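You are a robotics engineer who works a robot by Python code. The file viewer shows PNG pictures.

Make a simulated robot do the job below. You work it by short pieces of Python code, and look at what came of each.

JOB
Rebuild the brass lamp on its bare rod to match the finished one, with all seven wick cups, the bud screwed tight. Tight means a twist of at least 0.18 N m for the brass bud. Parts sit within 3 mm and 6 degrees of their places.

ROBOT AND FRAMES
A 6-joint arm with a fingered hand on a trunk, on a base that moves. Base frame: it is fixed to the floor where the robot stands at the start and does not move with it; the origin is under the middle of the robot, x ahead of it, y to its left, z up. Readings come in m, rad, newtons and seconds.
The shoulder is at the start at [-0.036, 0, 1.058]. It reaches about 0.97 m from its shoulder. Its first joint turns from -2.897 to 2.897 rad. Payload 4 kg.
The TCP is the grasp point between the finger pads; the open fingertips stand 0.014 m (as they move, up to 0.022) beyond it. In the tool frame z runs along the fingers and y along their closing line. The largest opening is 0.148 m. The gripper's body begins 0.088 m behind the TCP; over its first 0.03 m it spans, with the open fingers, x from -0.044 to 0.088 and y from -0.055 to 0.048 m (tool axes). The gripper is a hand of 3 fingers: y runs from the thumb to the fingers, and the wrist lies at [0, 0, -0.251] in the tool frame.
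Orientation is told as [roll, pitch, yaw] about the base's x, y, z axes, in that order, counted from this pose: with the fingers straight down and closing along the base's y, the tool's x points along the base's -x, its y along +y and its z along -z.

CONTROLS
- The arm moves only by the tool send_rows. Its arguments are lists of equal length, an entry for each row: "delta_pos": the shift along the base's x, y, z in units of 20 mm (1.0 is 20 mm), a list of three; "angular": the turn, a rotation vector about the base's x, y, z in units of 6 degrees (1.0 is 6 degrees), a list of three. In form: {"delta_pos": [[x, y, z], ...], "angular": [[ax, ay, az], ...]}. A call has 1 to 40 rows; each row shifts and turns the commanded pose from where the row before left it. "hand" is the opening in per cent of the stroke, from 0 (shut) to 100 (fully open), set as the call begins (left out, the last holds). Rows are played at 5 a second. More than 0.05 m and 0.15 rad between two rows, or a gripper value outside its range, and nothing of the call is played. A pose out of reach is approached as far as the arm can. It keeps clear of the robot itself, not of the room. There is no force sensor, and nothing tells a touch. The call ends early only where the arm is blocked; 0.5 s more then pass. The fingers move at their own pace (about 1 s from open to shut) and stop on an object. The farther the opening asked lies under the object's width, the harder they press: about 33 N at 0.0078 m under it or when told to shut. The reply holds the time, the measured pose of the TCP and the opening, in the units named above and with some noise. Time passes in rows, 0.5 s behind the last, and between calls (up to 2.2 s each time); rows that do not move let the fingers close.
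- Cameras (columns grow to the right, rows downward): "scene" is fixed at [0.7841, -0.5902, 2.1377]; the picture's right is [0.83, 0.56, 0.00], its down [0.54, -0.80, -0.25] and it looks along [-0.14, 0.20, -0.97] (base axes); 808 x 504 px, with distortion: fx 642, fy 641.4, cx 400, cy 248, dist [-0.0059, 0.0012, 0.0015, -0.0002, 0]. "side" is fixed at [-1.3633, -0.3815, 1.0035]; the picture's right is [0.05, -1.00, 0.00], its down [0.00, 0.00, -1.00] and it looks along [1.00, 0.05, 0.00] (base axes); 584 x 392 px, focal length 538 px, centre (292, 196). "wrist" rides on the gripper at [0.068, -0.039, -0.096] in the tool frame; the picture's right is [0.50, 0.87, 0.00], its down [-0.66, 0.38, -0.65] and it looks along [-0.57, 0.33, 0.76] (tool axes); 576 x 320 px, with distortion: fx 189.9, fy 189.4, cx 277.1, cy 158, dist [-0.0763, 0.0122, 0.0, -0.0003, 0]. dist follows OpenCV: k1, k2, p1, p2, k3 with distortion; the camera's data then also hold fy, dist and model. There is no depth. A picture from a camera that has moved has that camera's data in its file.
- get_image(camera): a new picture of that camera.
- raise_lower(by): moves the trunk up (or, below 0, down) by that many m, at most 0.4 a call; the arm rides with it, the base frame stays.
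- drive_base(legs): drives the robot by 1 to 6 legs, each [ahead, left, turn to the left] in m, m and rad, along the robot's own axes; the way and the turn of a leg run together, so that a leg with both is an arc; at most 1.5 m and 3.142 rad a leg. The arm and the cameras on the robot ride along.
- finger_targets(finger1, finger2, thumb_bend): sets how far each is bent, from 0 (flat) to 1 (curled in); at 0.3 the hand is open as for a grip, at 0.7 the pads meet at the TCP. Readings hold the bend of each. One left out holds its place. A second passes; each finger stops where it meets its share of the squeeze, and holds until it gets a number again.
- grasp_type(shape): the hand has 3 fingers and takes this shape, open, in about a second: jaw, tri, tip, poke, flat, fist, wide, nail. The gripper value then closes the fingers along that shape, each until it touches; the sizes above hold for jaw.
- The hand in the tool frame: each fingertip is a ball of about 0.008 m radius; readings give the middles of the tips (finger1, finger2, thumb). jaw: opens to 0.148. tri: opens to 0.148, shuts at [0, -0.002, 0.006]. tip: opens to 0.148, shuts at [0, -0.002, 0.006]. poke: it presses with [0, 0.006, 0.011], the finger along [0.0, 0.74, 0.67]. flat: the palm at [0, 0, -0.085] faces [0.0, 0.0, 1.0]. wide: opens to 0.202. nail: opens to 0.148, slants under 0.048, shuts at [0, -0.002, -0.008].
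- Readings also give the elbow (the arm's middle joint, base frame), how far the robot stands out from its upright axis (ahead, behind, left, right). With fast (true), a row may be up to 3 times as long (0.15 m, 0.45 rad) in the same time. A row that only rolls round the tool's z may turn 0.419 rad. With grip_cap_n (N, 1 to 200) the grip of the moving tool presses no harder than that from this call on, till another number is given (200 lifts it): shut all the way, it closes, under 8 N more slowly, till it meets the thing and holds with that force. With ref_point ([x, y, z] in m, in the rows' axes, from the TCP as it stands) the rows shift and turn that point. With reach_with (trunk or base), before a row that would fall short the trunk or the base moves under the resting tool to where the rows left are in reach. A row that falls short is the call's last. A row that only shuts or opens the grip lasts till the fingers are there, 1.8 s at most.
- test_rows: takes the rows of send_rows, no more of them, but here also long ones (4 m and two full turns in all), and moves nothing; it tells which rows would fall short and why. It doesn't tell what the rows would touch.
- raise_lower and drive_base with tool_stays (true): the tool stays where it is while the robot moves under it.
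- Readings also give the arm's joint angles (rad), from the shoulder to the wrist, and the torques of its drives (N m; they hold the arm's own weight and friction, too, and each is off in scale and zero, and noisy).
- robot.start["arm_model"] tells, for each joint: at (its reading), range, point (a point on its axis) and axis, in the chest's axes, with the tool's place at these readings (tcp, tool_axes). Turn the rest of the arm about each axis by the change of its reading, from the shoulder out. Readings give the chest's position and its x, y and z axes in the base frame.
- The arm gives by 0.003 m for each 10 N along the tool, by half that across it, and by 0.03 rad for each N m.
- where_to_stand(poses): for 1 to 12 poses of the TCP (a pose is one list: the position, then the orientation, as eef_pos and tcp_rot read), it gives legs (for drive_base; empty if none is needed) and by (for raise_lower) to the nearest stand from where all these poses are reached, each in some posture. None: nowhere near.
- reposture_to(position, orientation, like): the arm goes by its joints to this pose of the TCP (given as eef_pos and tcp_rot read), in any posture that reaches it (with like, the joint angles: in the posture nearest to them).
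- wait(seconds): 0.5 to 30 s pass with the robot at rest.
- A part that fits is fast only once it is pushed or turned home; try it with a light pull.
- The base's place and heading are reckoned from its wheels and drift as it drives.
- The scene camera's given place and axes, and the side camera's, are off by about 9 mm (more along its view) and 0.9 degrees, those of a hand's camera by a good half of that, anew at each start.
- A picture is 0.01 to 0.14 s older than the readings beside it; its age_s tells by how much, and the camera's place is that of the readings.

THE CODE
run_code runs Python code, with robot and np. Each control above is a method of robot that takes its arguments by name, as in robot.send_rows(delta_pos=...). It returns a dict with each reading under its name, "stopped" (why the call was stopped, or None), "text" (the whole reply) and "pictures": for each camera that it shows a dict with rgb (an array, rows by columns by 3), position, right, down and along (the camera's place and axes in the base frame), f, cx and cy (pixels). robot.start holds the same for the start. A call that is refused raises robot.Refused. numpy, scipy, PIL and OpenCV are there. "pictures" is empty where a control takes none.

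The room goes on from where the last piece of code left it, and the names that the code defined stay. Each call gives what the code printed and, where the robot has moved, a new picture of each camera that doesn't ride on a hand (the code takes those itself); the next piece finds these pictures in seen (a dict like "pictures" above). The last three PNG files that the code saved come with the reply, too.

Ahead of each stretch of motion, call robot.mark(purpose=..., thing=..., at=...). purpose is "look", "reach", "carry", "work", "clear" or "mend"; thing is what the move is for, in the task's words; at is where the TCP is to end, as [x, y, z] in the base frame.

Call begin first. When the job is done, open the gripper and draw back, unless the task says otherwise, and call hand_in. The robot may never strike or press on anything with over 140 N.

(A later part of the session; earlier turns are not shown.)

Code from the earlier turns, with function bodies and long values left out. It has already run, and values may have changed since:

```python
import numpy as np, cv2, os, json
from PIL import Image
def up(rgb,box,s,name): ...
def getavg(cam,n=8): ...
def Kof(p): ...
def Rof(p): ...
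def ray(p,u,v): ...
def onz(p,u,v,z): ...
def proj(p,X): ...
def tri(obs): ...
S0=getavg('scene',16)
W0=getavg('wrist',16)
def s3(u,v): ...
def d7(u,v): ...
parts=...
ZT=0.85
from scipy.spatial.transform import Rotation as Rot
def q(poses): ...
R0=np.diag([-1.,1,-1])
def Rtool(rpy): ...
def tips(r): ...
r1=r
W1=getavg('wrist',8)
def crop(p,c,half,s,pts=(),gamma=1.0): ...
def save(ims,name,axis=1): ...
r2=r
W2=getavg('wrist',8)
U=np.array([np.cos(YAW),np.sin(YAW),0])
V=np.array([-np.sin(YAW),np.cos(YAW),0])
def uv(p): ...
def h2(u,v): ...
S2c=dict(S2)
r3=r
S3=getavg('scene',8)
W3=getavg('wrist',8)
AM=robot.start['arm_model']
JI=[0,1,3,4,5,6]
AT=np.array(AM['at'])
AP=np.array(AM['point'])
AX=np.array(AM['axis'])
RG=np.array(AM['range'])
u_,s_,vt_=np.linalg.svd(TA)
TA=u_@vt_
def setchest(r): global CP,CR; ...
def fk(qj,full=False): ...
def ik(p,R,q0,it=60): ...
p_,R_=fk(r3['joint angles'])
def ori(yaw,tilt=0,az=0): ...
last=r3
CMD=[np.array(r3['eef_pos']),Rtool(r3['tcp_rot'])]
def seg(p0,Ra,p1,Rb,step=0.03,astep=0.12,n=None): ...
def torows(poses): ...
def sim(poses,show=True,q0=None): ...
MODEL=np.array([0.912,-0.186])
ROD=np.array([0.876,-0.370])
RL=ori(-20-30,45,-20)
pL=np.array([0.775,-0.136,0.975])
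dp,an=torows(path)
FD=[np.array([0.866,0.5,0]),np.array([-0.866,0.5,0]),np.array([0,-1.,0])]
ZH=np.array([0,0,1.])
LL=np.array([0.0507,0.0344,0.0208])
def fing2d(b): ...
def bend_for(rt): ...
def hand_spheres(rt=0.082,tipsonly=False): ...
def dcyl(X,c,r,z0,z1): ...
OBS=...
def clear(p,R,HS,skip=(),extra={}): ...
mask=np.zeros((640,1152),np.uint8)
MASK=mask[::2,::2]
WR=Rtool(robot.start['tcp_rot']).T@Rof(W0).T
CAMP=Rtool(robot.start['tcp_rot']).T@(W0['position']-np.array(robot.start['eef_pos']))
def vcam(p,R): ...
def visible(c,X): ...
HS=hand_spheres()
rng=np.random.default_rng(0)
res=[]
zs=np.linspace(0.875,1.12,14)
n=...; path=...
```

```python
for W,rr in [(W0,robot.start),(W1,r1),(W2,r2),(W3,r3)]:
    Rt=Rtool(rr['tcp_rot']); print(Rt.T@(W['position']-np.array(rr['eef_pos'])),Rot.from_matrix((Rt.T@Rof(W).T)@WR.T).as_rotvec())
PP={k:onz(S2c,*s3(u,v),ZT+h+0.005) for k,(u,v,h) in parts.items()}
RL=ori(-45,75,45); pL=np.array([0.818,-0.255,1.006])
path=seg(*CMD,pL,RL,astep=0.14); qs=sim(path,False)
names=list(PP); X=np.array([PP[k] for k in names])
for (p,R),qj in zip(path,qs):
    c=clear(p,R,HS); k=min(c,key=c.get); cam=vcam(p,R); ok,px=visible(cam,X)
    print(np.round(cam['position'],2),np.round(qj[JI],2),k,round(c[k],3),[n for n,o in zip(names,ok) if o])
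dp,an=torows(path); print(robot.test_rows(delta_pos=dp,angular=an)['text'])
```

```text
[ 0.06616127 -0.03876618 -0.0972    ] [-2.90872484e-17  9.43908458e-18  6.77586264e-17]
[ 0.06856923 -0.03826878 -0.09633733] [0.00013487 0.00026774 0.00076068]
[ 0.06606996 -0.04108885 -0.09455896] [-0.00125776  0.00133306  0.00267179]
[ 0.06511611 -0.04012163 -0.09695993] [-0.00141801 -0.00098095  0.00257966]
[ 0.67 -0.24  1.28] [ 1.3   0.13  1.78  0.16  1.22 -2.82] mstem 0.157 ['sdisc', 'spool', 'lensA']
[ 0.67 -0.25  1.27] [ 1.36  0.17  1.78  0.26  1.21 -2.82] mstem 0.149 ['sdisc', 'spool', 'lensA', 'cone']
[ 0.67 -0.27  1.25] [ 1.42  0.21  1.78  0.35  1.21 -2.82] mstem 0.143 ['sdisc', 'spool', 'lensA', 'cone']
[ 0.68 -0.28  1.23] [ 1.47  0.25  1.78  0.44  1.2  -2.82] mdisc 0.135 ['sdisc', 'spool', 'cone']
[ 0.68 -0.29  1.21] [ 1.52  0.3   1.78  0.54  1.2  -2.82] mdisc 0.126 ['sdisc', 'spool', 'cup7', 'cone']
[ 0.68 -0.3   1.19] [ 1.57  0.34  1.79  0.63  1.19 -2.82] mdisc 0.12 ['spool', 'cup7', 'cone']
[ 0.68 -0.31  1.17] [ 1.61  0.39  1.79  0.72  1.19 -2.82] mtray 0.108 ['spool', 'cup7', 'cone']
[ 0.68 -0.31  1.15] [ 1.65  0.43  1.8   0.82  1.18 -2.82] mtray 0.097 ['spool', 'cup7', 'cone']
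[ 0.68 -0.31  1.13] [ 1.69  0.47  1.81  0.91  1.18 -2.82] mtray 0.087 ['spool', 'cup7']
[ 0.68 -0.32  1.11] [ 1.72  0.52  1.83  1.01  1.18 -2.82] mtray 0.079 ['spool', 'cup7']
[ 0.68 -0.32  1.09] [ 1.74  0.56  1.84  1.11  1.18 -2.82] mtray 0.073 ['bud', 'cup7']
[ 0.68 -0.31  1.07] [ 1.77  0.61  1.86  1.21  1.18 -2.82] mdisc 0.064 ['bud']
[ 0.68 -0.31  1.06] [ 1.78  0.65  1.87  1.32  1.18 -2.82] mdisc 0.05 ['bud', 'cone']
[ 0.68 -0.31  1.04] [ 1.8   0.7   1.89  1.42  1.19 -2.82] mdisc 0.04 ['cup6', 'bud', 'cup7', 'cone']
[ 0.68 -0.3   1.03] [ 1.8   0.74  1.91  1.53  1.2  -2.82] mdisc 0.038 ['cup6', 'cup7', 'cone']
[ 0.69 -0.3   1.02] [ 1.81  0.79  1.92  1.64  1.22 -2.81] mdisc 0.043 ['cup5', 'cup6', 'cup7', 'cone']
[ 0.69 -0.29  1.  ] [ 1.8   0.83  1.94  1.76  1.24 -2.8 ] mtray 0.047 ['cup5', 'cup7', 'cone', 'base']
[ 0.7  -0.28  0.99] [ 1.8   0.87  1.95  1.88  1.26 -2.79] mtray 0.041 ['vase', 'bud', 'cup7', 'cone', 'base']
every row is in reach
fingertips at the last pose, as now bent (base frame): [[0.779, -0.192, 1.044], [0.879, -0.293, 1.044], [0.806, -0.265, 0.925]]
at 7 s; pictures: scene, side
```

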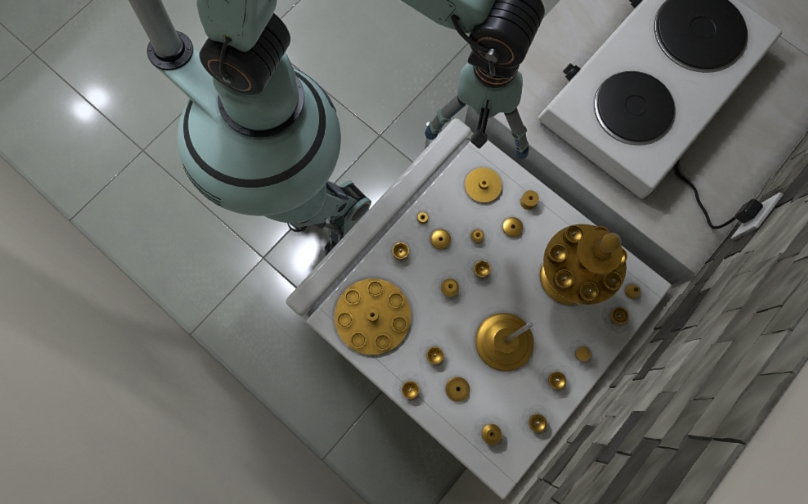

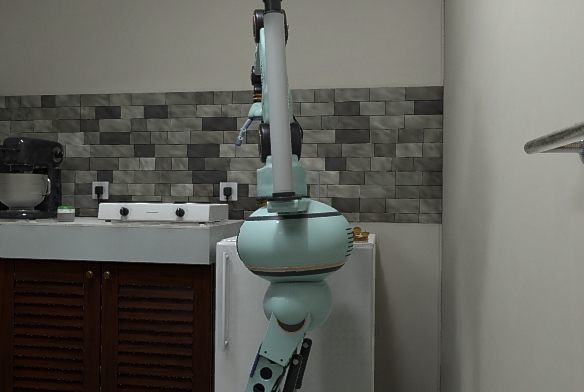

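```python
LOG=[]; VIEWS={}
def play(poses,hand=None,**kw):
    global last
    dp,an=torows(poses)
    if hand is not None: kw['hand']=hand
    r=robot.send_rows(delta_pos=dp,angular=an,**kw)
    CMD[0]=np.array(poses[-1][0]); CMD[1]=np.array(poses[-1][1]); last=r; setchest(r)
    er=Rot.from_matrix(Rtool(r['tcp_rot'])@CMD[1].T).as_rotvec()
    extra={k:v for k,v in r.items() if k not in r1 and k!='pictures'}
    print('t',r['t'],'pos',r['eef_pos'],'err mm',np.round((np.array(r['eef_pos'])-CMD[0])*1e3,1),'rad',np.round(er,3),'w',r['width'],'stopped',r['stopped'],extra)
    LOG.append((CMD[0].copy(),CMD[1].copy(),{k:v for k,v in r.items() if k!='pictures'}))
    return r
def snap(name,n=6,scene=False):
    W=getavg('wrist',n); W['cmd']=(CMD[0].copy(),CMD[1].copy()); W['read']={k:v for k,v in last.items() if k!='pictures'}
    VIEWS[name]=W
    if scene: W['scene']=getavg('scene',n)
    return W
def full(W,s=2,gamma=1.0,pts=()): return crop(W,(288,160),(288,160),s,pts,gamma)
W3['cmd']=(CMD[0].copy(),CMD[1].copy()); W3['read']=r3; W3['scene']=S3; VIEWS['v0']=W3
robot.mark(purpose='look',thing='finished brass lamp',at=pL.tolist())
r=play(path[:9]); print(list(r['pictures']))
A=snap('v1',8,True)
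for i in range(3):
    g=robot.get_image(camera='wrist'); print(g['pictures']['wrist']['position'],g['pictures']['wrist']['along'],g['taken'])
save(full(A),'a.png')
```

```text
t 9.1 pos [0.7276, -0.2036, 1.1066] err mm [0.6 0.1 1.1] rad [0.001 0.002 0.   ] w 0.1482 stopped None {"joints allow a turn about the tool's z of": [5.76, -0.175]}
[]
[ 0.6759 -0.3133  1.1279] [ 0.4272  0.8927 -0.1437] 
[ 0.6759 -0.3133  1.1279] [ 0.4272  0.8927 -0.1437] 
[ 0.6759 -0.3133  1.1279] [ 0.4272  0.8927 -0.1437]
at 9 s; pictures: scene, side, a.png
```

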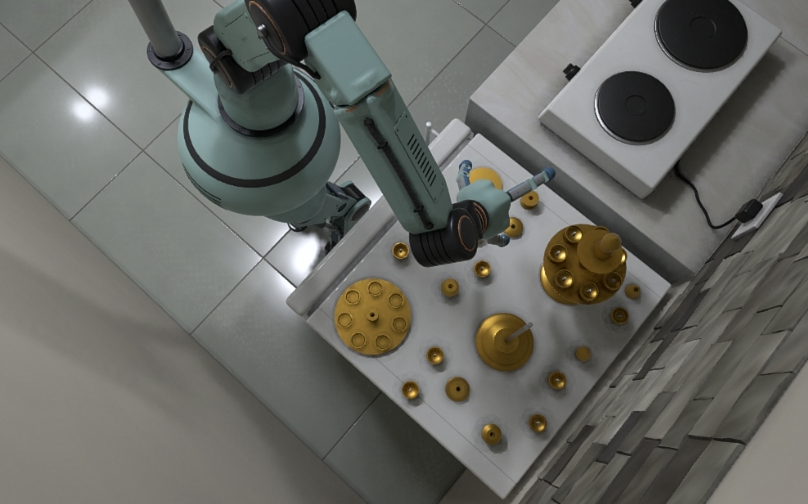

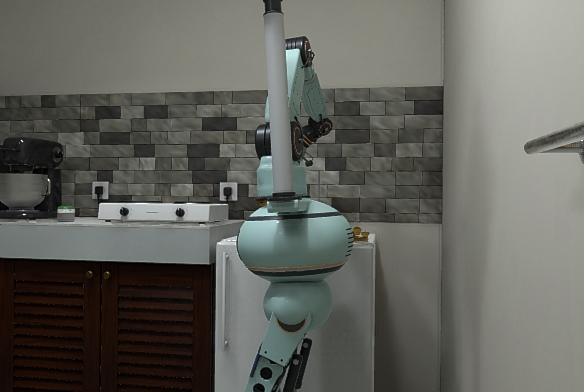

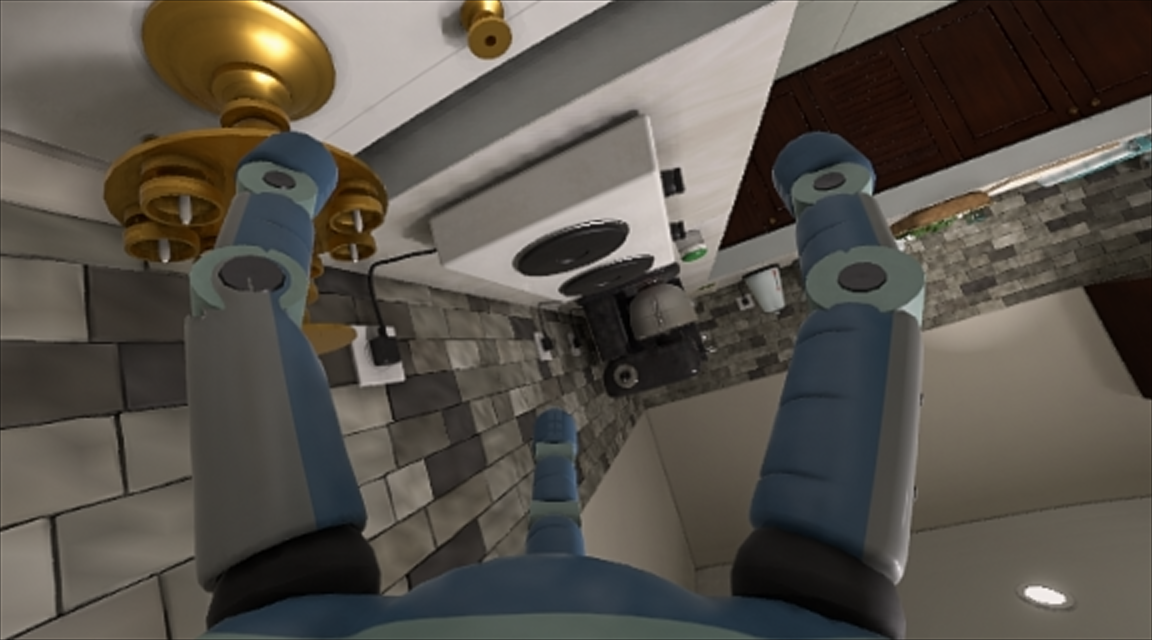

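```python
r=play(path[9:])
A=snap('v2',12,True)
save(full(A,2,0.8),'a.png')
def rect(W,c,zr,halfw,res=0.00025,gamma=0.75,ticks=True):
    "picture resampled on the upright plane through c that faces the camera"
    d=np.array(c[:2])-W['position'][:2]; d/=np.linalg.norm(d); side=np.array([d[1],-d[0],0])
    zz=np.arange(zr[1],zr[0],-res); ss=np.arange(-halfw,halfw,res)
    X=np.r_[c[:2],0]+ss[None,:,None]*side+zz[:,None,None]*ZH
    px=proj(W,X.reshape(-1,3)).reshape(len(zz),len(ss),2).astype(np.float32)
    im=cv2.remap(W['avg'].astype(np.float32),px[...,0],px[...,1],cv2.INTER_CUBIC)
    im=(np.clip(im/255,0,1)**gamma*255).astype(np.uint8).copy()
    if ticks:
        for z in np.arange(np.ceil(zr[0]*100)/100,zr[1],0.01):
            y=int(round((zr[1]-z)/res)); cv2.line(im,(0,y),(12,y),(255,0,0),1); cv2.putText(im,'%d'%round(z*1000),(14,y+4),0,0.4,(255,0,0),1)
        for s_ in np.arange(-np.floor(halfw*100)/100,halfw,0.01):
            x=int(round((s_+halfw)/res)); cv2.line(im,(x,0),(x,16 if abs(s_)<1e-6 else 8),(255,0,0),1)
    return im
save(rect(A,MODEL,(0.83,1.18),0.11),'b.png')
```

```text
t 11.4 pos [0.8174, -0.2555, 1.0079] err mm [-0.6 -0.5  1.9] rad [ 0.002 -0.002  0.001] w 0.1482 stopped None {"joints allow a turn about the tool's z of": [5.76, -0.175]}
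at 11 s; pictures: scene, side, a.png, b.png
```

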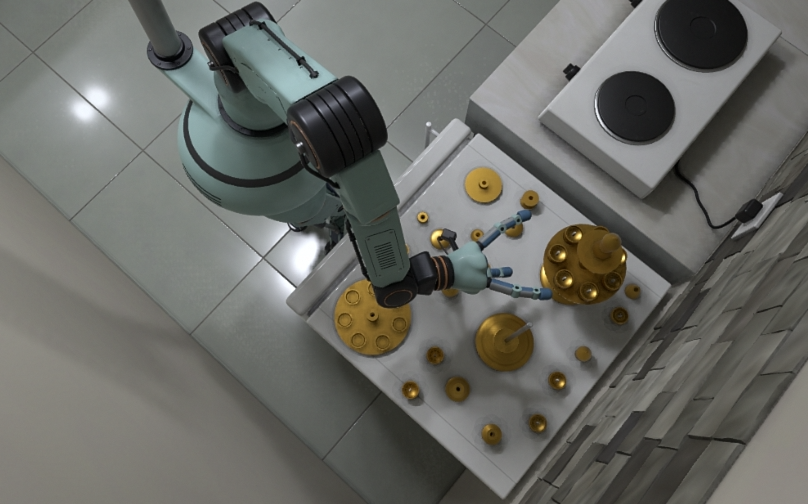

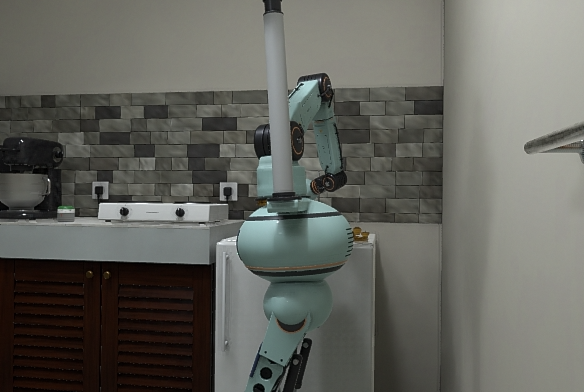

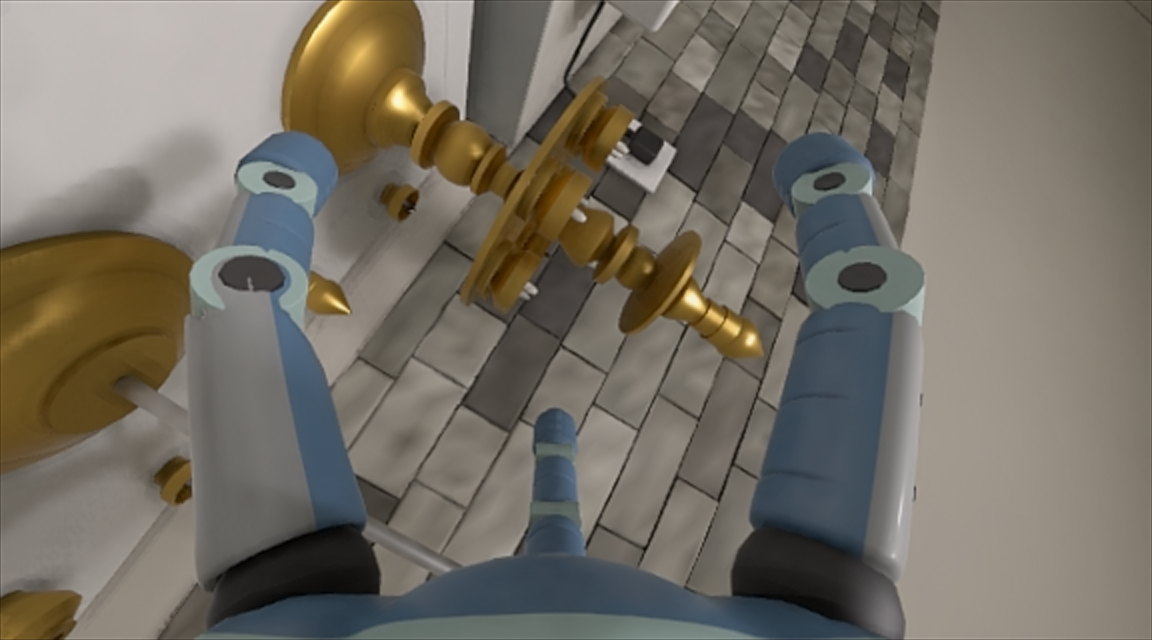

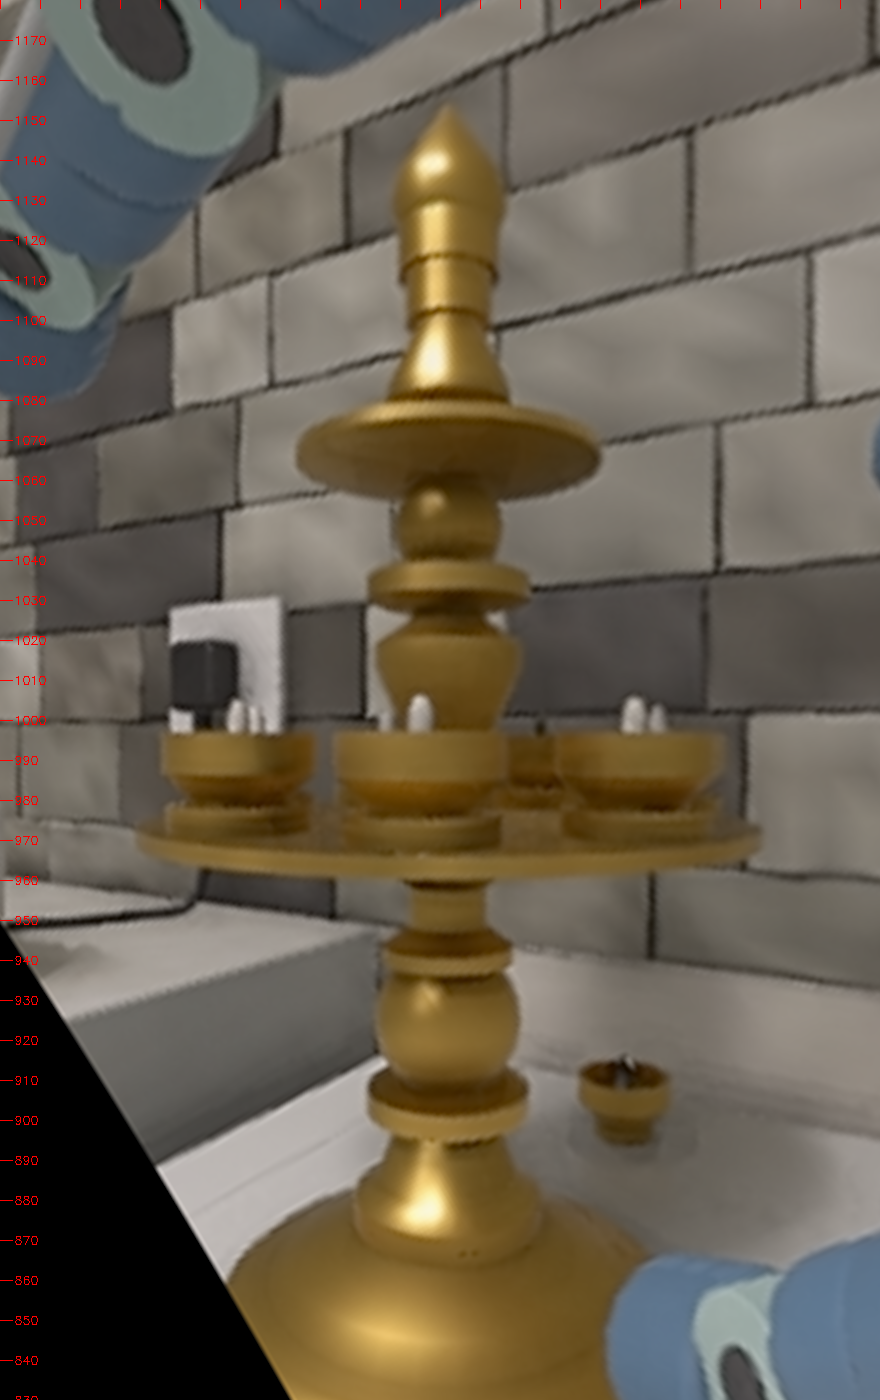

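```python
M2=MODEL+np.array([0.001,-0.0015])
save([rect(A,M2,(0.86,1.01),0.045,0.000125),rect(A,M2,(1.01,1.16),0.045,0.000125)],'a.png')
save([crop(A,(90,240),(30,25),10,gamma=.75),crop(A,(165,147),(25,25),10,gamma=.75),crop(A,(200,100),(25,25),10,gamma=.75)],'b.png')
save([crop(A,(30,295),(30,25),12,gamma=.75),crop(VIEWS['v1'],(243,20),(25,25),12,gamma=.75)],'c.png')
print({k:np.round(proj(A,PP[k])[0]) for k in ['vase','cup5','cup6','bigl','bud','cone']})
```

```text
Traceback (most recent call last):
  File "code18", line 3, in <module>
    save([rect(A,M2,(0.86,1.01),0.045,0.000125),rect(A,M2,(1.01,1.16),0.045,0.000125)],'a.png')
    ~~~~^^^^^^^^^^^^^^^^^^^^^^^^^^^^^^^^^^^^^^^^^^^^^^^^^^^^^^^^^^^^^^^^^^^^^^^^^^^^^^^^^^^^^^^
  File "code7", line 18, in save
    if isinstance(ims,list): ims=np.concatenate(ims,axis)
                                 ~~~~~~~~~~~~~~^^^^^^^^^^
ValueError: all the input array dimensions except for the concatenation axis must match exactly, but along dimension 0, the array at index 0 has size 1201 and the array at index 1 has size 1200
at 11 s; pictures: none, as the robot has not moved
```

```python
def save(ims,name,axis=1):
    if isinstance(ims,list):
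        o=1-axis; m=max(i.shape[o] for i in ims)
        ims=np.concatenate([np.pad(i,[(0,m-i.shape[0]) if o==0 else (0,0),(0,m-i.shape[1]) if o==1 else (0,0),(0,0)]) for i in ims],axis)
    Image.fromarray(ims).save(name)
save([rect(A,M2,(0.86,1.01),0.045,0.000125),rect(A,M2,(1.01,1.16),0.045,0.000125)],'a.png')
save([crop(A,(90,240),(30,25),10,gamma=.75),crop(A,(165,147),(25,25),10,gamma=.75),crop(A,(200,100),(25,25),10,gamma=.75)],'b.png')
save([crop(A,(30,295),(30,25),12,gamma=.75),crop(VIEWS['v1'],(243,20),(25,25),12,gamma=.75)],'c.png')
print({k:np.round(proj(A,PP[k])[0]) for k in ['vase','cup5','cup6','bigl','bud','cone']})
```

```text
{'vase': array([ 24., 314.]), 'cup5': array([103., 244.]), 'cup6': array([135., 192.]), 'bigl': array([-393.,  504.]), 'bud': array([165., 149.]), 'cone': array([220.,  72.])}
at 11 s; pictures: a.png, b.png, c.png
```

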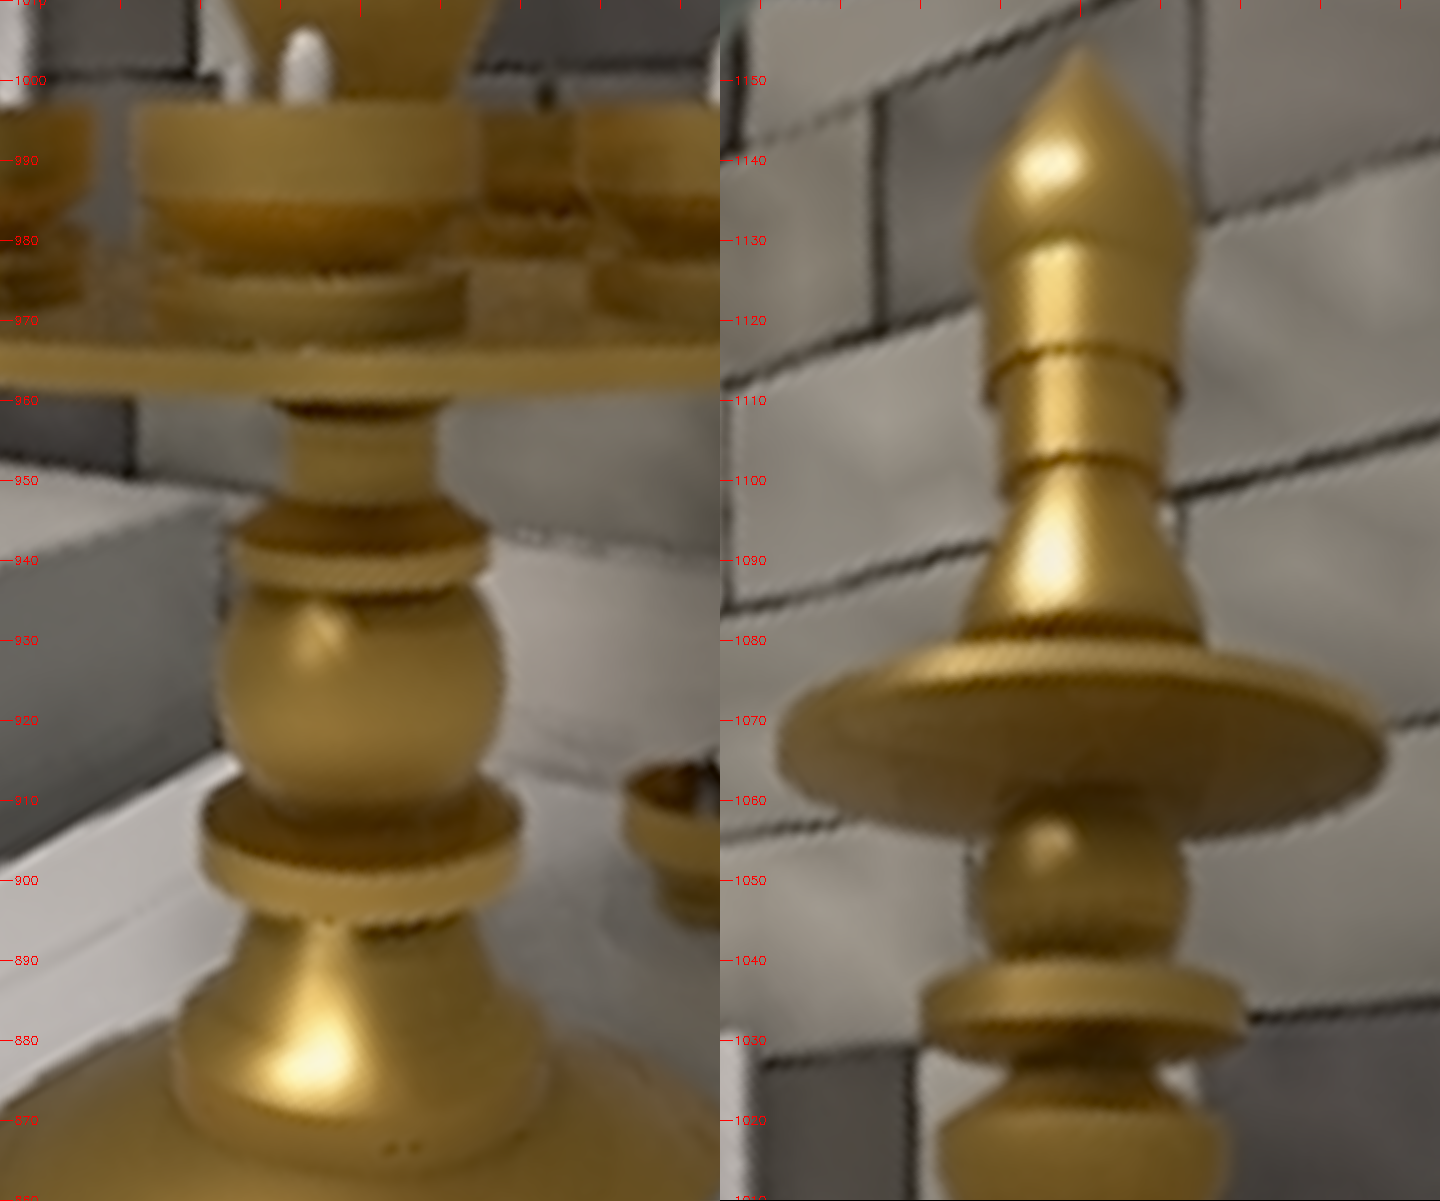

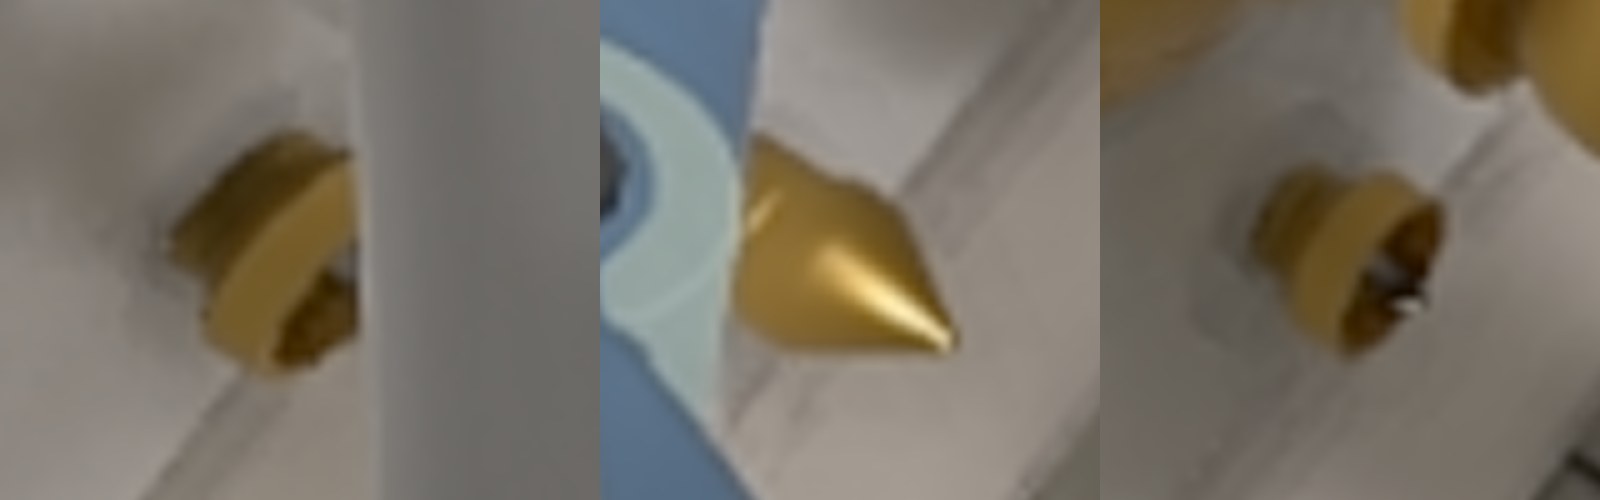

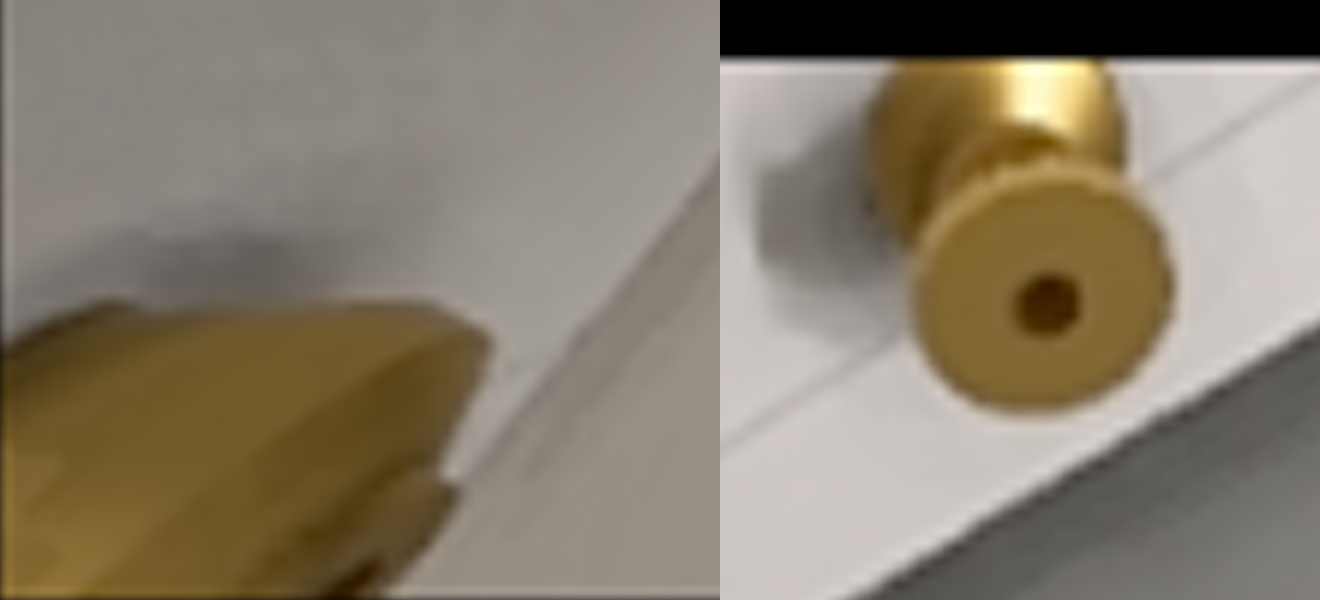

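```python
np.set_printoptions(precision=4,suppress=True,linewidth=200)
for k,W in VIEWS.items():
    rr=W['read']; setchest(rr)
    for nm,(p,R) in [('cmd',W['cmd']),('read',(np.array(rr['eef_pos']),Rtool(rr['tcp_rot']))),('fk',fk(rr['joint angles']))]:
        print(k,nm,R.T@(W['position']-p),Rot.from_matrix((R.T@Rof(W).T)@WR.T).as_rotvec())
    print(rr['chest position'],rr['robot x, y, heading'],rr['trunk travel left (down, up)'],rr['joint torques'])
save(rect(A,ROD,(0.85,1.05),0.07,0.0002),'a.png')
```

```text
v0 cmd [ 0.0651 -0.0401 -0.097 ] [-0.0014 -0.001   0.0026]
v0 read [ 0.0651 -0.0401 -0.097 ] [-0.0014 -0.001   0.0026]
v0 fk [ 0.0651 -0.0413 -0.0965] [ 0.0009 -0.0007  0.0028]
[0.221, -0.2748, 1.1697] [0.2289, -0.2344, 1.405] [-0.315, 0.002] [1.24, -12.22, 0.45, -7.3, 0.01, 0.0, 0.22]
v1 cmd [ 0.0664 -0.038  -0.0962] [-0.0025  0.0023  0.0046]
v1 read [ 0.0675 -0.0384 -0.0955] [-0.0006  0.0011  0.0033]
v1 fk [ 0.0658 -0.0389 -0.0949] [-0.0014  0.0003  0.0018]
[0.2204, -0.2747, 1.169] [0.2289, -0.2345, 1.405] [-0.315, 0.002] [1.17, -18.3, 0.43, -5.61, 0.61, 0.23, 0.14]
v2 cmd [ 0.0681 -0.0382 -0.0958] [-0.0047  0.0007  0.0018]
v2 read [ 0.0682 -0.0395 -0.0946] [-0.0017 -0.0006  0.0022]
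v2 fk [ 0.0675 -0.0387 -0.0939] [-0.0013  0.0008  0.0027]
[0.2203, -0.2747, 1.169] [0.2289, -0.2344, 1.405] [-0.315, 0.002] [1.54, -22.13, 0.54, -3.44, 0.45, 0.84, 0.19]
at 11 s; pictures: a.png
```

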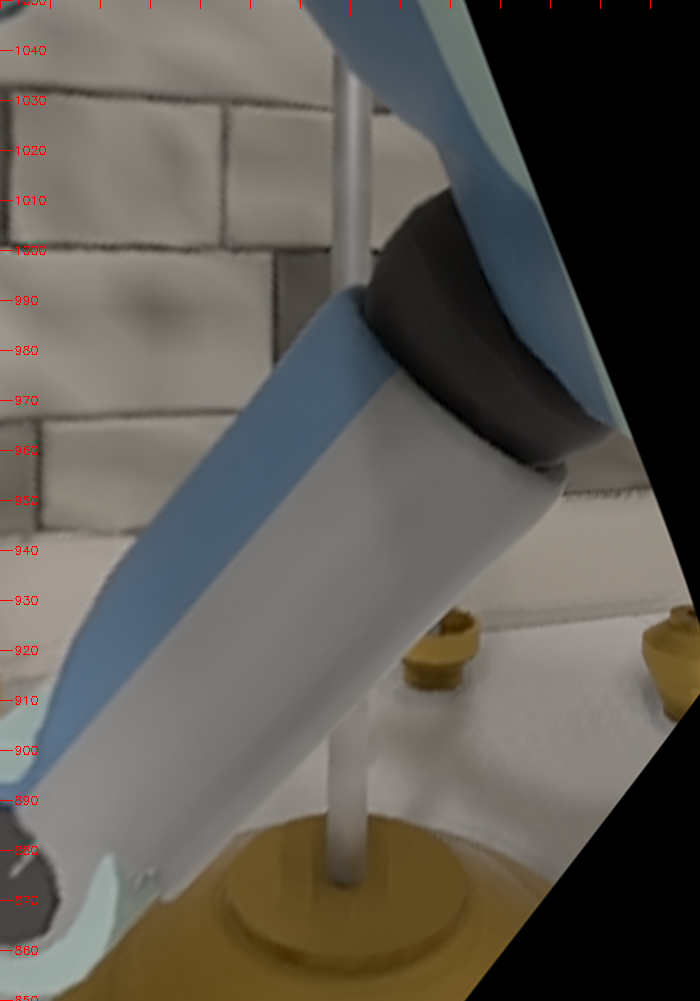

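```python
setchest(last)
def curve(wps,step=0.04,astep=0.14,blend=0.04,ease=(1,1),start=None):
    "flowing path from the commanded pose through waypoints (p,R); corners rounded"
    W=[(CMD[0],CMD[1]) if start is None else start]+[(np.array(p,float),R) for p,R in wps]
    def mix(a,b,t): return (a[0]+(b[0]-a[0])*t,Rot.from_rotvec(Rot.from_matrix(b[1]@a[1].T).as_rotvec()*t).as_matrix()@a[1])
    def dist(a,b): return max(np.linalg.norm(b[0]-a[0]),np.linalg.norm(Rot.from_matrix(b[1]@a[1].T).as_rotvec())*step/astep,1e-9)
    D=[W[0]]; cur=W[0]
    for i in range(1,len(W)):
        if i<len(W)-1:
            bl=blend[i-1] if not np.isscalar(blend) else blend
            a=mix(W[i],W[i-1],min(0.5,bl/dist(W[i],W[i-1]))); b=mix(W[i],W[i+1],min(0.5,bl/dist(W[i],W[i+1])))
            D+=[mix(cur,a,t) for t in np.linspace(0,1,21)[1:]]
            D+=[mix(mix(a,W[i],t),mix(W[i],b,t),t) for t in np.linspace(0,1,13)[1:]]; cur=b
        else: D+=[mix(cur,W[i],t) for t in np.linspace(0,1,21)[1:]]
    s=np.r_[0,np.cumsum([dist(a,b) for a,b in zip(D[:-1],D[1:])])]; L=s[-1]
    n=max(1,int(np.ceil(L/step-1e-6)))
    while True:
        w=np.ones(n)
        if n>=3:
            if ease[0]: w[0]=0.5
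            if ease[1]: w[-1]=0.4
        if L/w.sum()<=step*1.001: break
        n+=1
    out=[]
    for x in np.cumsum(w)/w.sum()*L:
        i=min(np.searchsorted(s,x),len(s)-1); i=max(i,1); out.append(mix(D[i-1],D[i],min(1,(x-s[i-1])/(s[i]-s[i-1]))))
    out[-1]=W[-1]; return out
def check(path,rt=0.082,skip=(),extra={},verbose=False,test=True):
    HS=hand_spheres(rt); qs=np.array(sim(path,False)); worst={}
    prev=CMD
    for (p,R),qj in zip(path,qs):
        for pm,Rm in seg(prev[0],prev[1],p,R,n=3):
            c=clear(pm,Rm,HS,skip,extra)
            for k,v in c.items(): worst[k]=min(worst.get(k,9),v)
        prev=(p,R)
        if verbose: k=min(c,key=c.get); print(np.round(p,3),np.round(qj[JI],2),k,round(c[k],3))
    dq=np.abs(np.diff(np.r_[[last['joint angles']],qs],axis=0)).max()
    print('rows',len(path),'clear',{k:round(v,3) for k,v in worst.items() if v<0.05},'j7',np.round([qs[:,6].min(),qs[:,6].max()],2),'j6min',round(np.abs(qs[:,5]).min(),2),'elbowmin',round(qs[:,3].min(),2),'dq',round(dq,2))
    if test:
        dp,an=torows(path); print(robot.test_rows(delta_pos=dp,angular=an)['text'].split('\n')[0])
print({k:np.round(v,4) for k,v in PP.items()})
b=PP['bigl']
path=curve([([0.745,-0.345,1.02],ori(-10,25,45)),([0.785,-0.47,0.99],ori(0)),([b[0],b[1],0.935],ori(0))])
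check(path,0.082,verbose=True); check(path,0.045)
names=list(PP); X=np.array([PP[k] for k in names])
for i,(p,R) in enumerate(path):
    ok,px=visible(vcam(p,R),X); print(i,[n for n,o in zip(names,ok) if o])
```

```text
{'sdisc': array([ 0.6654, -0.1155,  0.86  ]), 'spool': array([ 0.7627, -0.097 ,  0.885 ]), 'lensA': array([ 0.7645, -0.1612,  0.865 ]), 'bead': array([ 0.715 , -0.2189,  0.87  ]), 'lensB': array([ 0.6558, -0.2661,  0.865 ]), 'collar': array([ 0.5997, -0.2488,  0.867 ]), 'cup1': array([ 0.6039, -0.3357,  0.88  ]), 'cup2': array([ 0.7602, -0.2744,  0.88  ]), 'ball': array([ 0.7268, -0.3411,  0.875 ]), 'tray': array([ 0.6313, -0.4754,  0.86  ]), 'cup3': array([ 0.777 , -0.4716,  0.88  ]), 'cup4': array([ 0.7738, -0.5523,  0.88  ]), 'bigl': array([ 0.8485, -0.4988,  0.865 ]), 'vase': array([ 0.9464, -0.5331,  0.875 ]), 'cup5': array([ 1.0074, -0.4681,  0.88  ]), 'cup6': array([ 0.9972, -0.3787,  0.88  ]), 'bud': array([ 1.0139, -0.3056,  0.875 ]), 'cup7': array([ 1.0343, -0.2026,  0.88  ]), 'cone': array([ 1.0352, -0.1399,  0.865 ]), 'base': array([ 0.8763, -0.3696,  0.858 ])}
[ 0.813 -0.261  1.007] [ 1.81  0.84  1.94  1.82  1.21 -2.78] mtray 0.044
[ 0.804 -0.272  1.009] [ 1.83  0.79  1.94  1.7   1.12 -2.75] rod 0.048
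[ 0.795 -0.283  1.01 ] [ 1.84  0.74  1.93  1.57  1.04 -2.72] rod 0.048
[ 0.786 -0.294  1.012] [ 1.84  0.69  1.92  1.44  0.96 -2.67] rod 0.049
[ 0.777 -0.305  1.014] [ 1.84  0.65  1.91  1.31  0.9  -2.62] rod 0.05
[ 0.768 -0.316  1.016] [ 1.83  0.61  1.9   1.16  0.84 -2.55] rod 0.053
[ 0.759 -0.327  1.017] [ 1.82  0.57  1.89  1.01  0.78 -2.48] rod 0.056
[ 0.751 -0.34   1.018] [ 1.8   0.55  1.88  0.85  0.74 -2.4 ] rod 0.058
[ 0.752 -0.363  1.015] [ 1.8   0.56  1.81  0.65  0.74 -2.28] rod 0.048
[ 0.761 -0.396  1.008] [ 1.8   0.63  1.68  0.44  0.8  -2.16] rod 0.028
[ 0.772 -0.43   1.   ] [ 1.8   0.71  1.54  0.26  0.88 -2.07] rod 0.025
[ 0.787 -0.462  0.987] [ 1.8   0.81  1.38  0.13  0.96 -2.02] rod 0.041
[ 0.811 -0.482  0.967] [ 1.79  0.92  1.22  0.08  1.02 -2.  ] rod 0.057
[ 0.838 -0.494  0.944] [ 1.79  1.04  1.05  0.08  1.07 -2.  ] rbase 0.057
[ 0.848 -0.499  0.935] [ 1.79  1.1   0.97  0.08  1.1  -2.  ] rbase 0.054
rows 15 clear {'mtray': np.float64(0.042), 'rod': np.float64(0.023)} j7 [-2.78 -2.  ] j6min 0.74 elbowmin 0.97 dq 0.21
every row is in reach
rows 15 clear {'mtray': np.float64(0.018)} j7 [-2.78 -2.  ] j6min 0.74 elbowmin 0.97 dq 0.21
every row is in reach
0 ['vase', 'bud', 'cup7', 'cone', 'base']
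1 ['vase', 'bud', 'cup7', 'cone', 'base']
2 ['vase', 'bud', 'cup7', 'cone', 'base']
3 ['vase', 'cup6', 'bud', 'cup7', 'cone']
4 ['vase', 'cup6', 'bud', 'cup7', 'cone']
5 ['spool', 'lensA', 'cup2', 'bigl', 'vase', 'cup6', 'bud', 'cup7', 'cone']
6 ['spool', 'lensA', 'cup2', 'cup3', 'bigl', 'vase', 'cup6', 'bud', 'cup7', 'cone', 'base']
7 ['spool', 'lensA', 'bead', 'cup2', 'cup3', 'bigl', 'vase', 'cup6', 'bud', 'cup7', 'cone', 'base']
8 ['sdisc', 'lensA', 'bead', 'cup2', 'ball', 'cup3', 'cup5', 'cup6', 'bud', 'cup7', 'cone', 'base']
9 ['sdisc', 'lensA', 'lensB', 'cup2', 'ball', 'cup3', 'cup4', 'cup5', 'cup6', 'bud', 'cup7', 'cone', 'base']
10 ['sdisc', 'lensB', 'cup2', 'ball', 'cup3', 'cup4', 'bigl', 'vase', 'cup5', 'cup6', 'bud', 'cup7', 'cone', 'base']
11 ['sdisc', 'spool', 'bead', 'lensB', 'collar', 'cup3', 'cup4', 'bigl', 'vase', 'cup5', 'cup6', 'bud', 'cup7', 'cone', 'base']
12 ['sdisc', 'spool', 'lensA', 'bead', 'lensB', 'cup3', 'cup4', 'bigl', 'vase', 'cup5', 'bud', 'cup7', 'cone', 'base']
13 ['spool', 'lensA', 'bead', 'cup2', 'ball', 'cup3', 'bigl', 'vase', 'cup5', 'cup6', 'bud', 'cup7', 'cone', 'base']
14 ['spool', 'lensA', 'bead', 'cup2', 'ball', 'cup3', 'bigl', 'vase', 'cup5', 'cup6', 'bud', 'cup7', 'cone', 'base']
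at 11 s; pictures: scene, side
```

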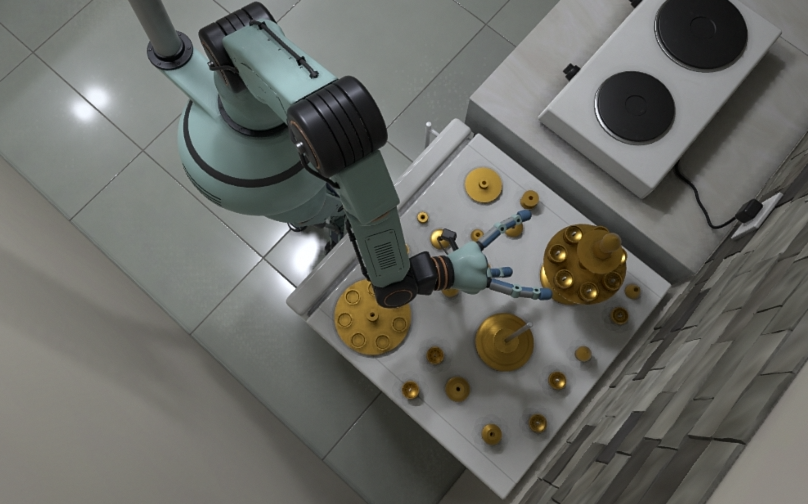

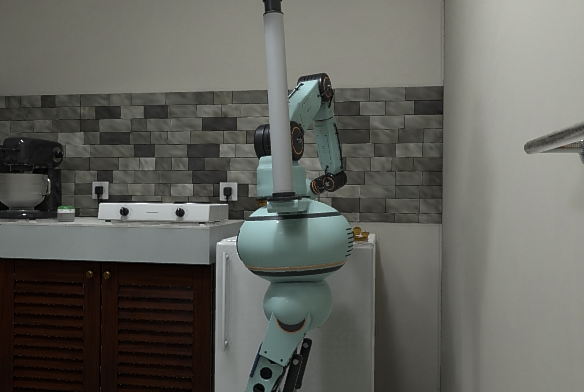

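```python
robot.mark(purpose='reach',thing='bell section of the lamp',at=[b[0],b[1],0.88])
r=play(path[:9]); A=snap('v3',8,True)
r=play(path[9:],hand=52); B=snap('v4',8,True)
print(r['fingertips'],r['bend'])
save(full(A,2,0.8),'a.png'); save(full(B,2,0.8),'b.png')
```

```text
t 13.6 pos [0.7522, -0.3609, 1.0152] err mm [ 0.3  1.9 -0.1] rad [ 0.003 -0.004  0.003] w 0.1482 stopped None {"joints allow a turn about the tool's z of": [5.236, -0.698]}
t 15.2 pos [0.848, -0.4989, 0.9343] err mm [-0.5 -0.1 -0.7] rad [ 0.002  0.001 -0.   ] w 0.0663 stopped None {"joints allow a turn about the tool's z of": [4.887, -0.873]}
[[0.0289, 0.0171, 0.0043], [-0.0287, 0.0167, 0.0038], [0.0003, -0.0441, 0.0056]] [0.57, 0.57, 0.5]
at 15 s; pictures: scene, side, a.png, b.png
```

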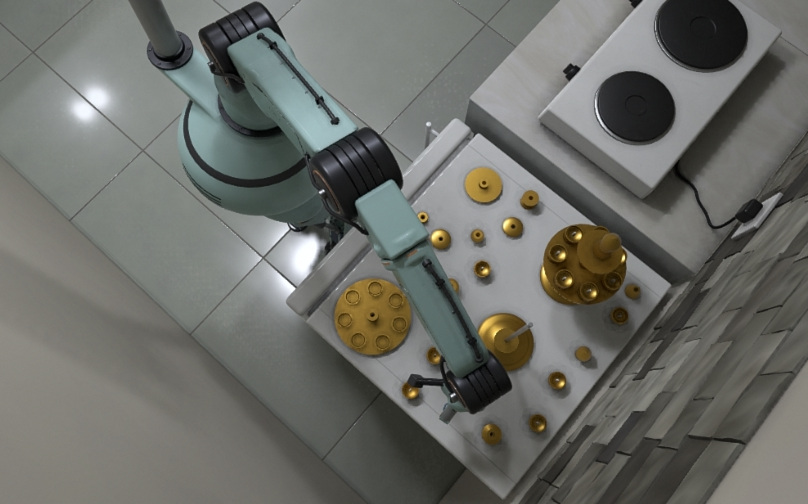

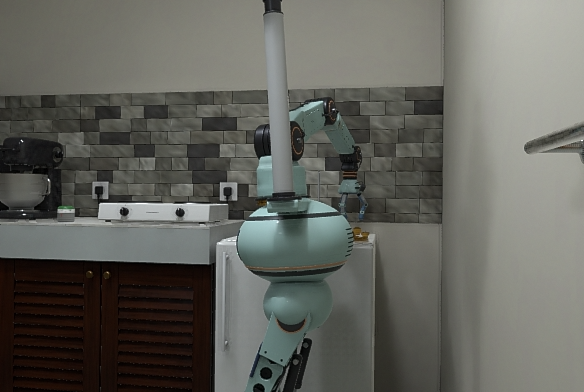

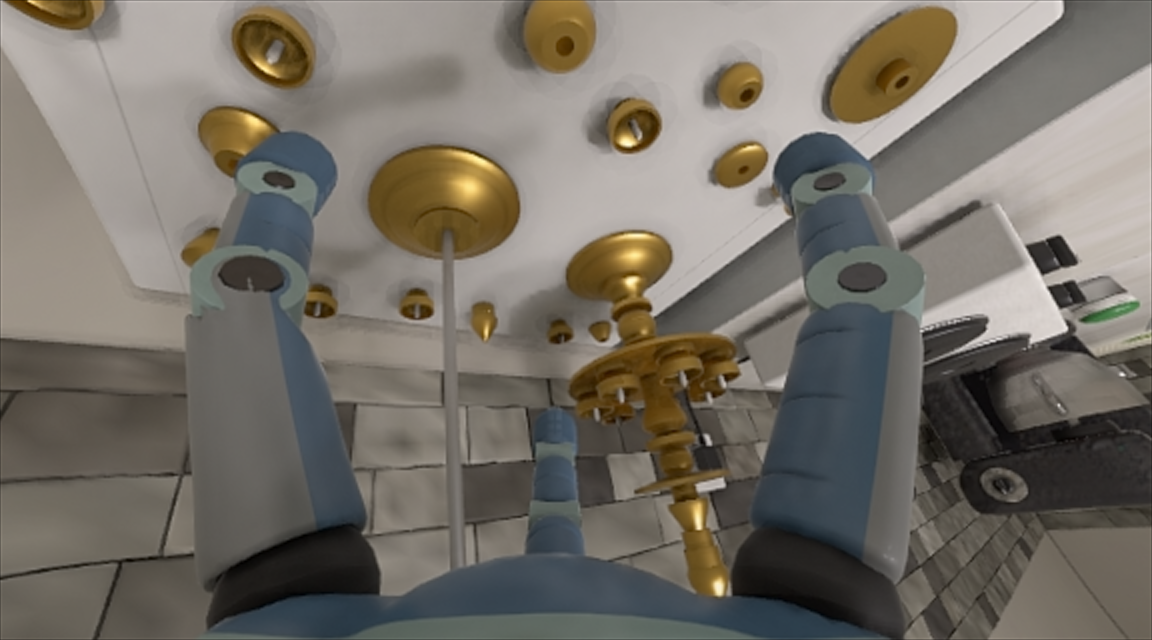

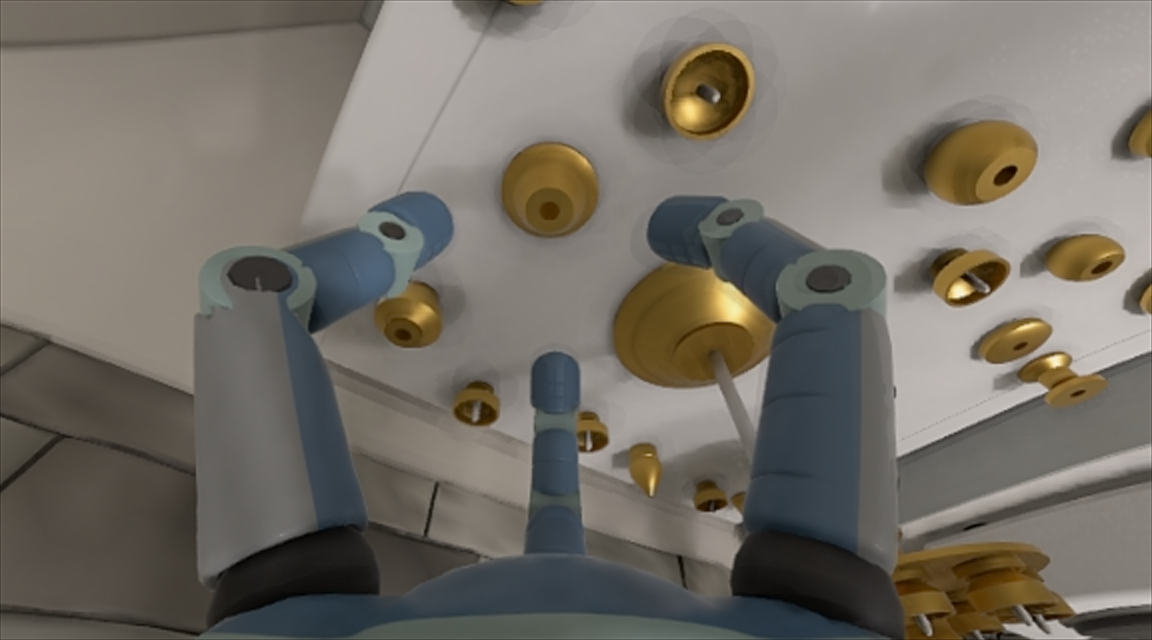

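```python
HT={'sdisc':.02,'spool':.03,'lensA':.01,'bead':.022,'lensB':.01,'collar':.012,'ball':.03,'tray':.022,'bigl':.023,'vase':.036,'cone':.022}
holes_s={'sdisc':(552,158),'spool':(692,203),'lensA':(639,289),'bead':(534,313),'lensB':(422,326),'collar':(368,262),'ball':(451,468),'tray':(216,554),'bigl':(475,777),'vase':(576,912),'cone':(1008,478)}
def darkc(p,c,rad,it=4):
    g=p['avg'].astype(float)[...,:2].mean(2); c=np.array(c,float)
    for k in range(it):
        xs=np.arange(-rad*1.5,rad*1.5+.01,0.1); gx,gy=np.meshgrid(xs,xs)
        v=cv2.remap(g.astype(np.float32),(gx+c[0]).astype(np.float32),(gy+c[1]).astype(np.float32),cv2.INTER_CUBIC)
        rr=np.hypot(gx,gy); hi=np.median(v[(rr>rad*1.15)&(rr<rad*1.5)]); lo=np.percentile(v[rr<rad],60)
        w=np.clip((hi-v)/(hi-lo+1e-6)*2-0.6,0,1)*(rr<rad*1.45)
        c=c+np.array([(w*gx).sum(),(w*gy).sum()])/w.sum()
    return c
OB=[]  # (view,point,u,v,sigma)
ims=[]
for k,c in holes_s.items():
    c=darkc(S0,s3(*c),2.2); OB.append(('S',k,c[0],c[1],0.25)); ims.append(crop(S0,c,14,9,[c]))
save([np.concatenate(ims[:6],1),np.concatenate(ims[6:],1)],'a.png',0)
cand={'v0':{'sdisc':None,'spool':None,'lensA':None},'v1':{'spool':(490,40,2.6)},
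'v3':{'ball':(565,46,4.8),'bead':(746,93,3.6),'sdisc':(902,82,3.6),'lensA':(743,170,2.6),'bigl':(231,166,3.3)},
'v4':{'bigl':(549,210,5),'vase':(403,335,4),'ball':(1006,175,5.5),'bead':(1101,267,4),'lensA':(1019,345,3),'spool':(1077,393,3)}}
ims=[]
for vn,d in cand.items():
    W=VIEWS[vn]
    for k,c in d.items():
        if c is None:
            X=onz(S2c,*s3(*holes_s[k]),ZT+HT[k]); c0=proj(W,X)[0]; rad=2.2
        else: c0=h2(c[0],c[1]); rad=c[2]
        c1=darkc(W,c0,rad); ims.append(crop(W,c0,14,9,[c1],0.7)); print(vn,k,c1); OB.append((vn,k,c1[0],c1[1],0.35))
save([np.concatenate(ims[:5],1),np.concatenate(ims[5:10],1),np.concatenate(ims[10:],1)],'b.png',0)
```

```text
v0 sdisc [257.9441  61.6456]
v0 spool [209.1181  56.4074]
v0 lensA [216.6632  20.1333]
v1 spool [244.828   19.9257]
v3 ball [282.1002  22.6897]
v3 bead [373.0417  47.158 ]
v3 sdisc [450.338   40.5003]
v3 lensA [371.2838  84.504 ]
v3 bigl [117.1851  82.0817]
v4 bigl [274.3549 104.9029]
v4 vase [201.0502 166.9495]
v4 ball [502.1726  87.2772]
v4 bead [550.5624 133.4487]
v4 lensA [509.6859 172.8432]
v4 spool [538.3292 196.3948]
at 15 s; pictures: a.png, b.png
```

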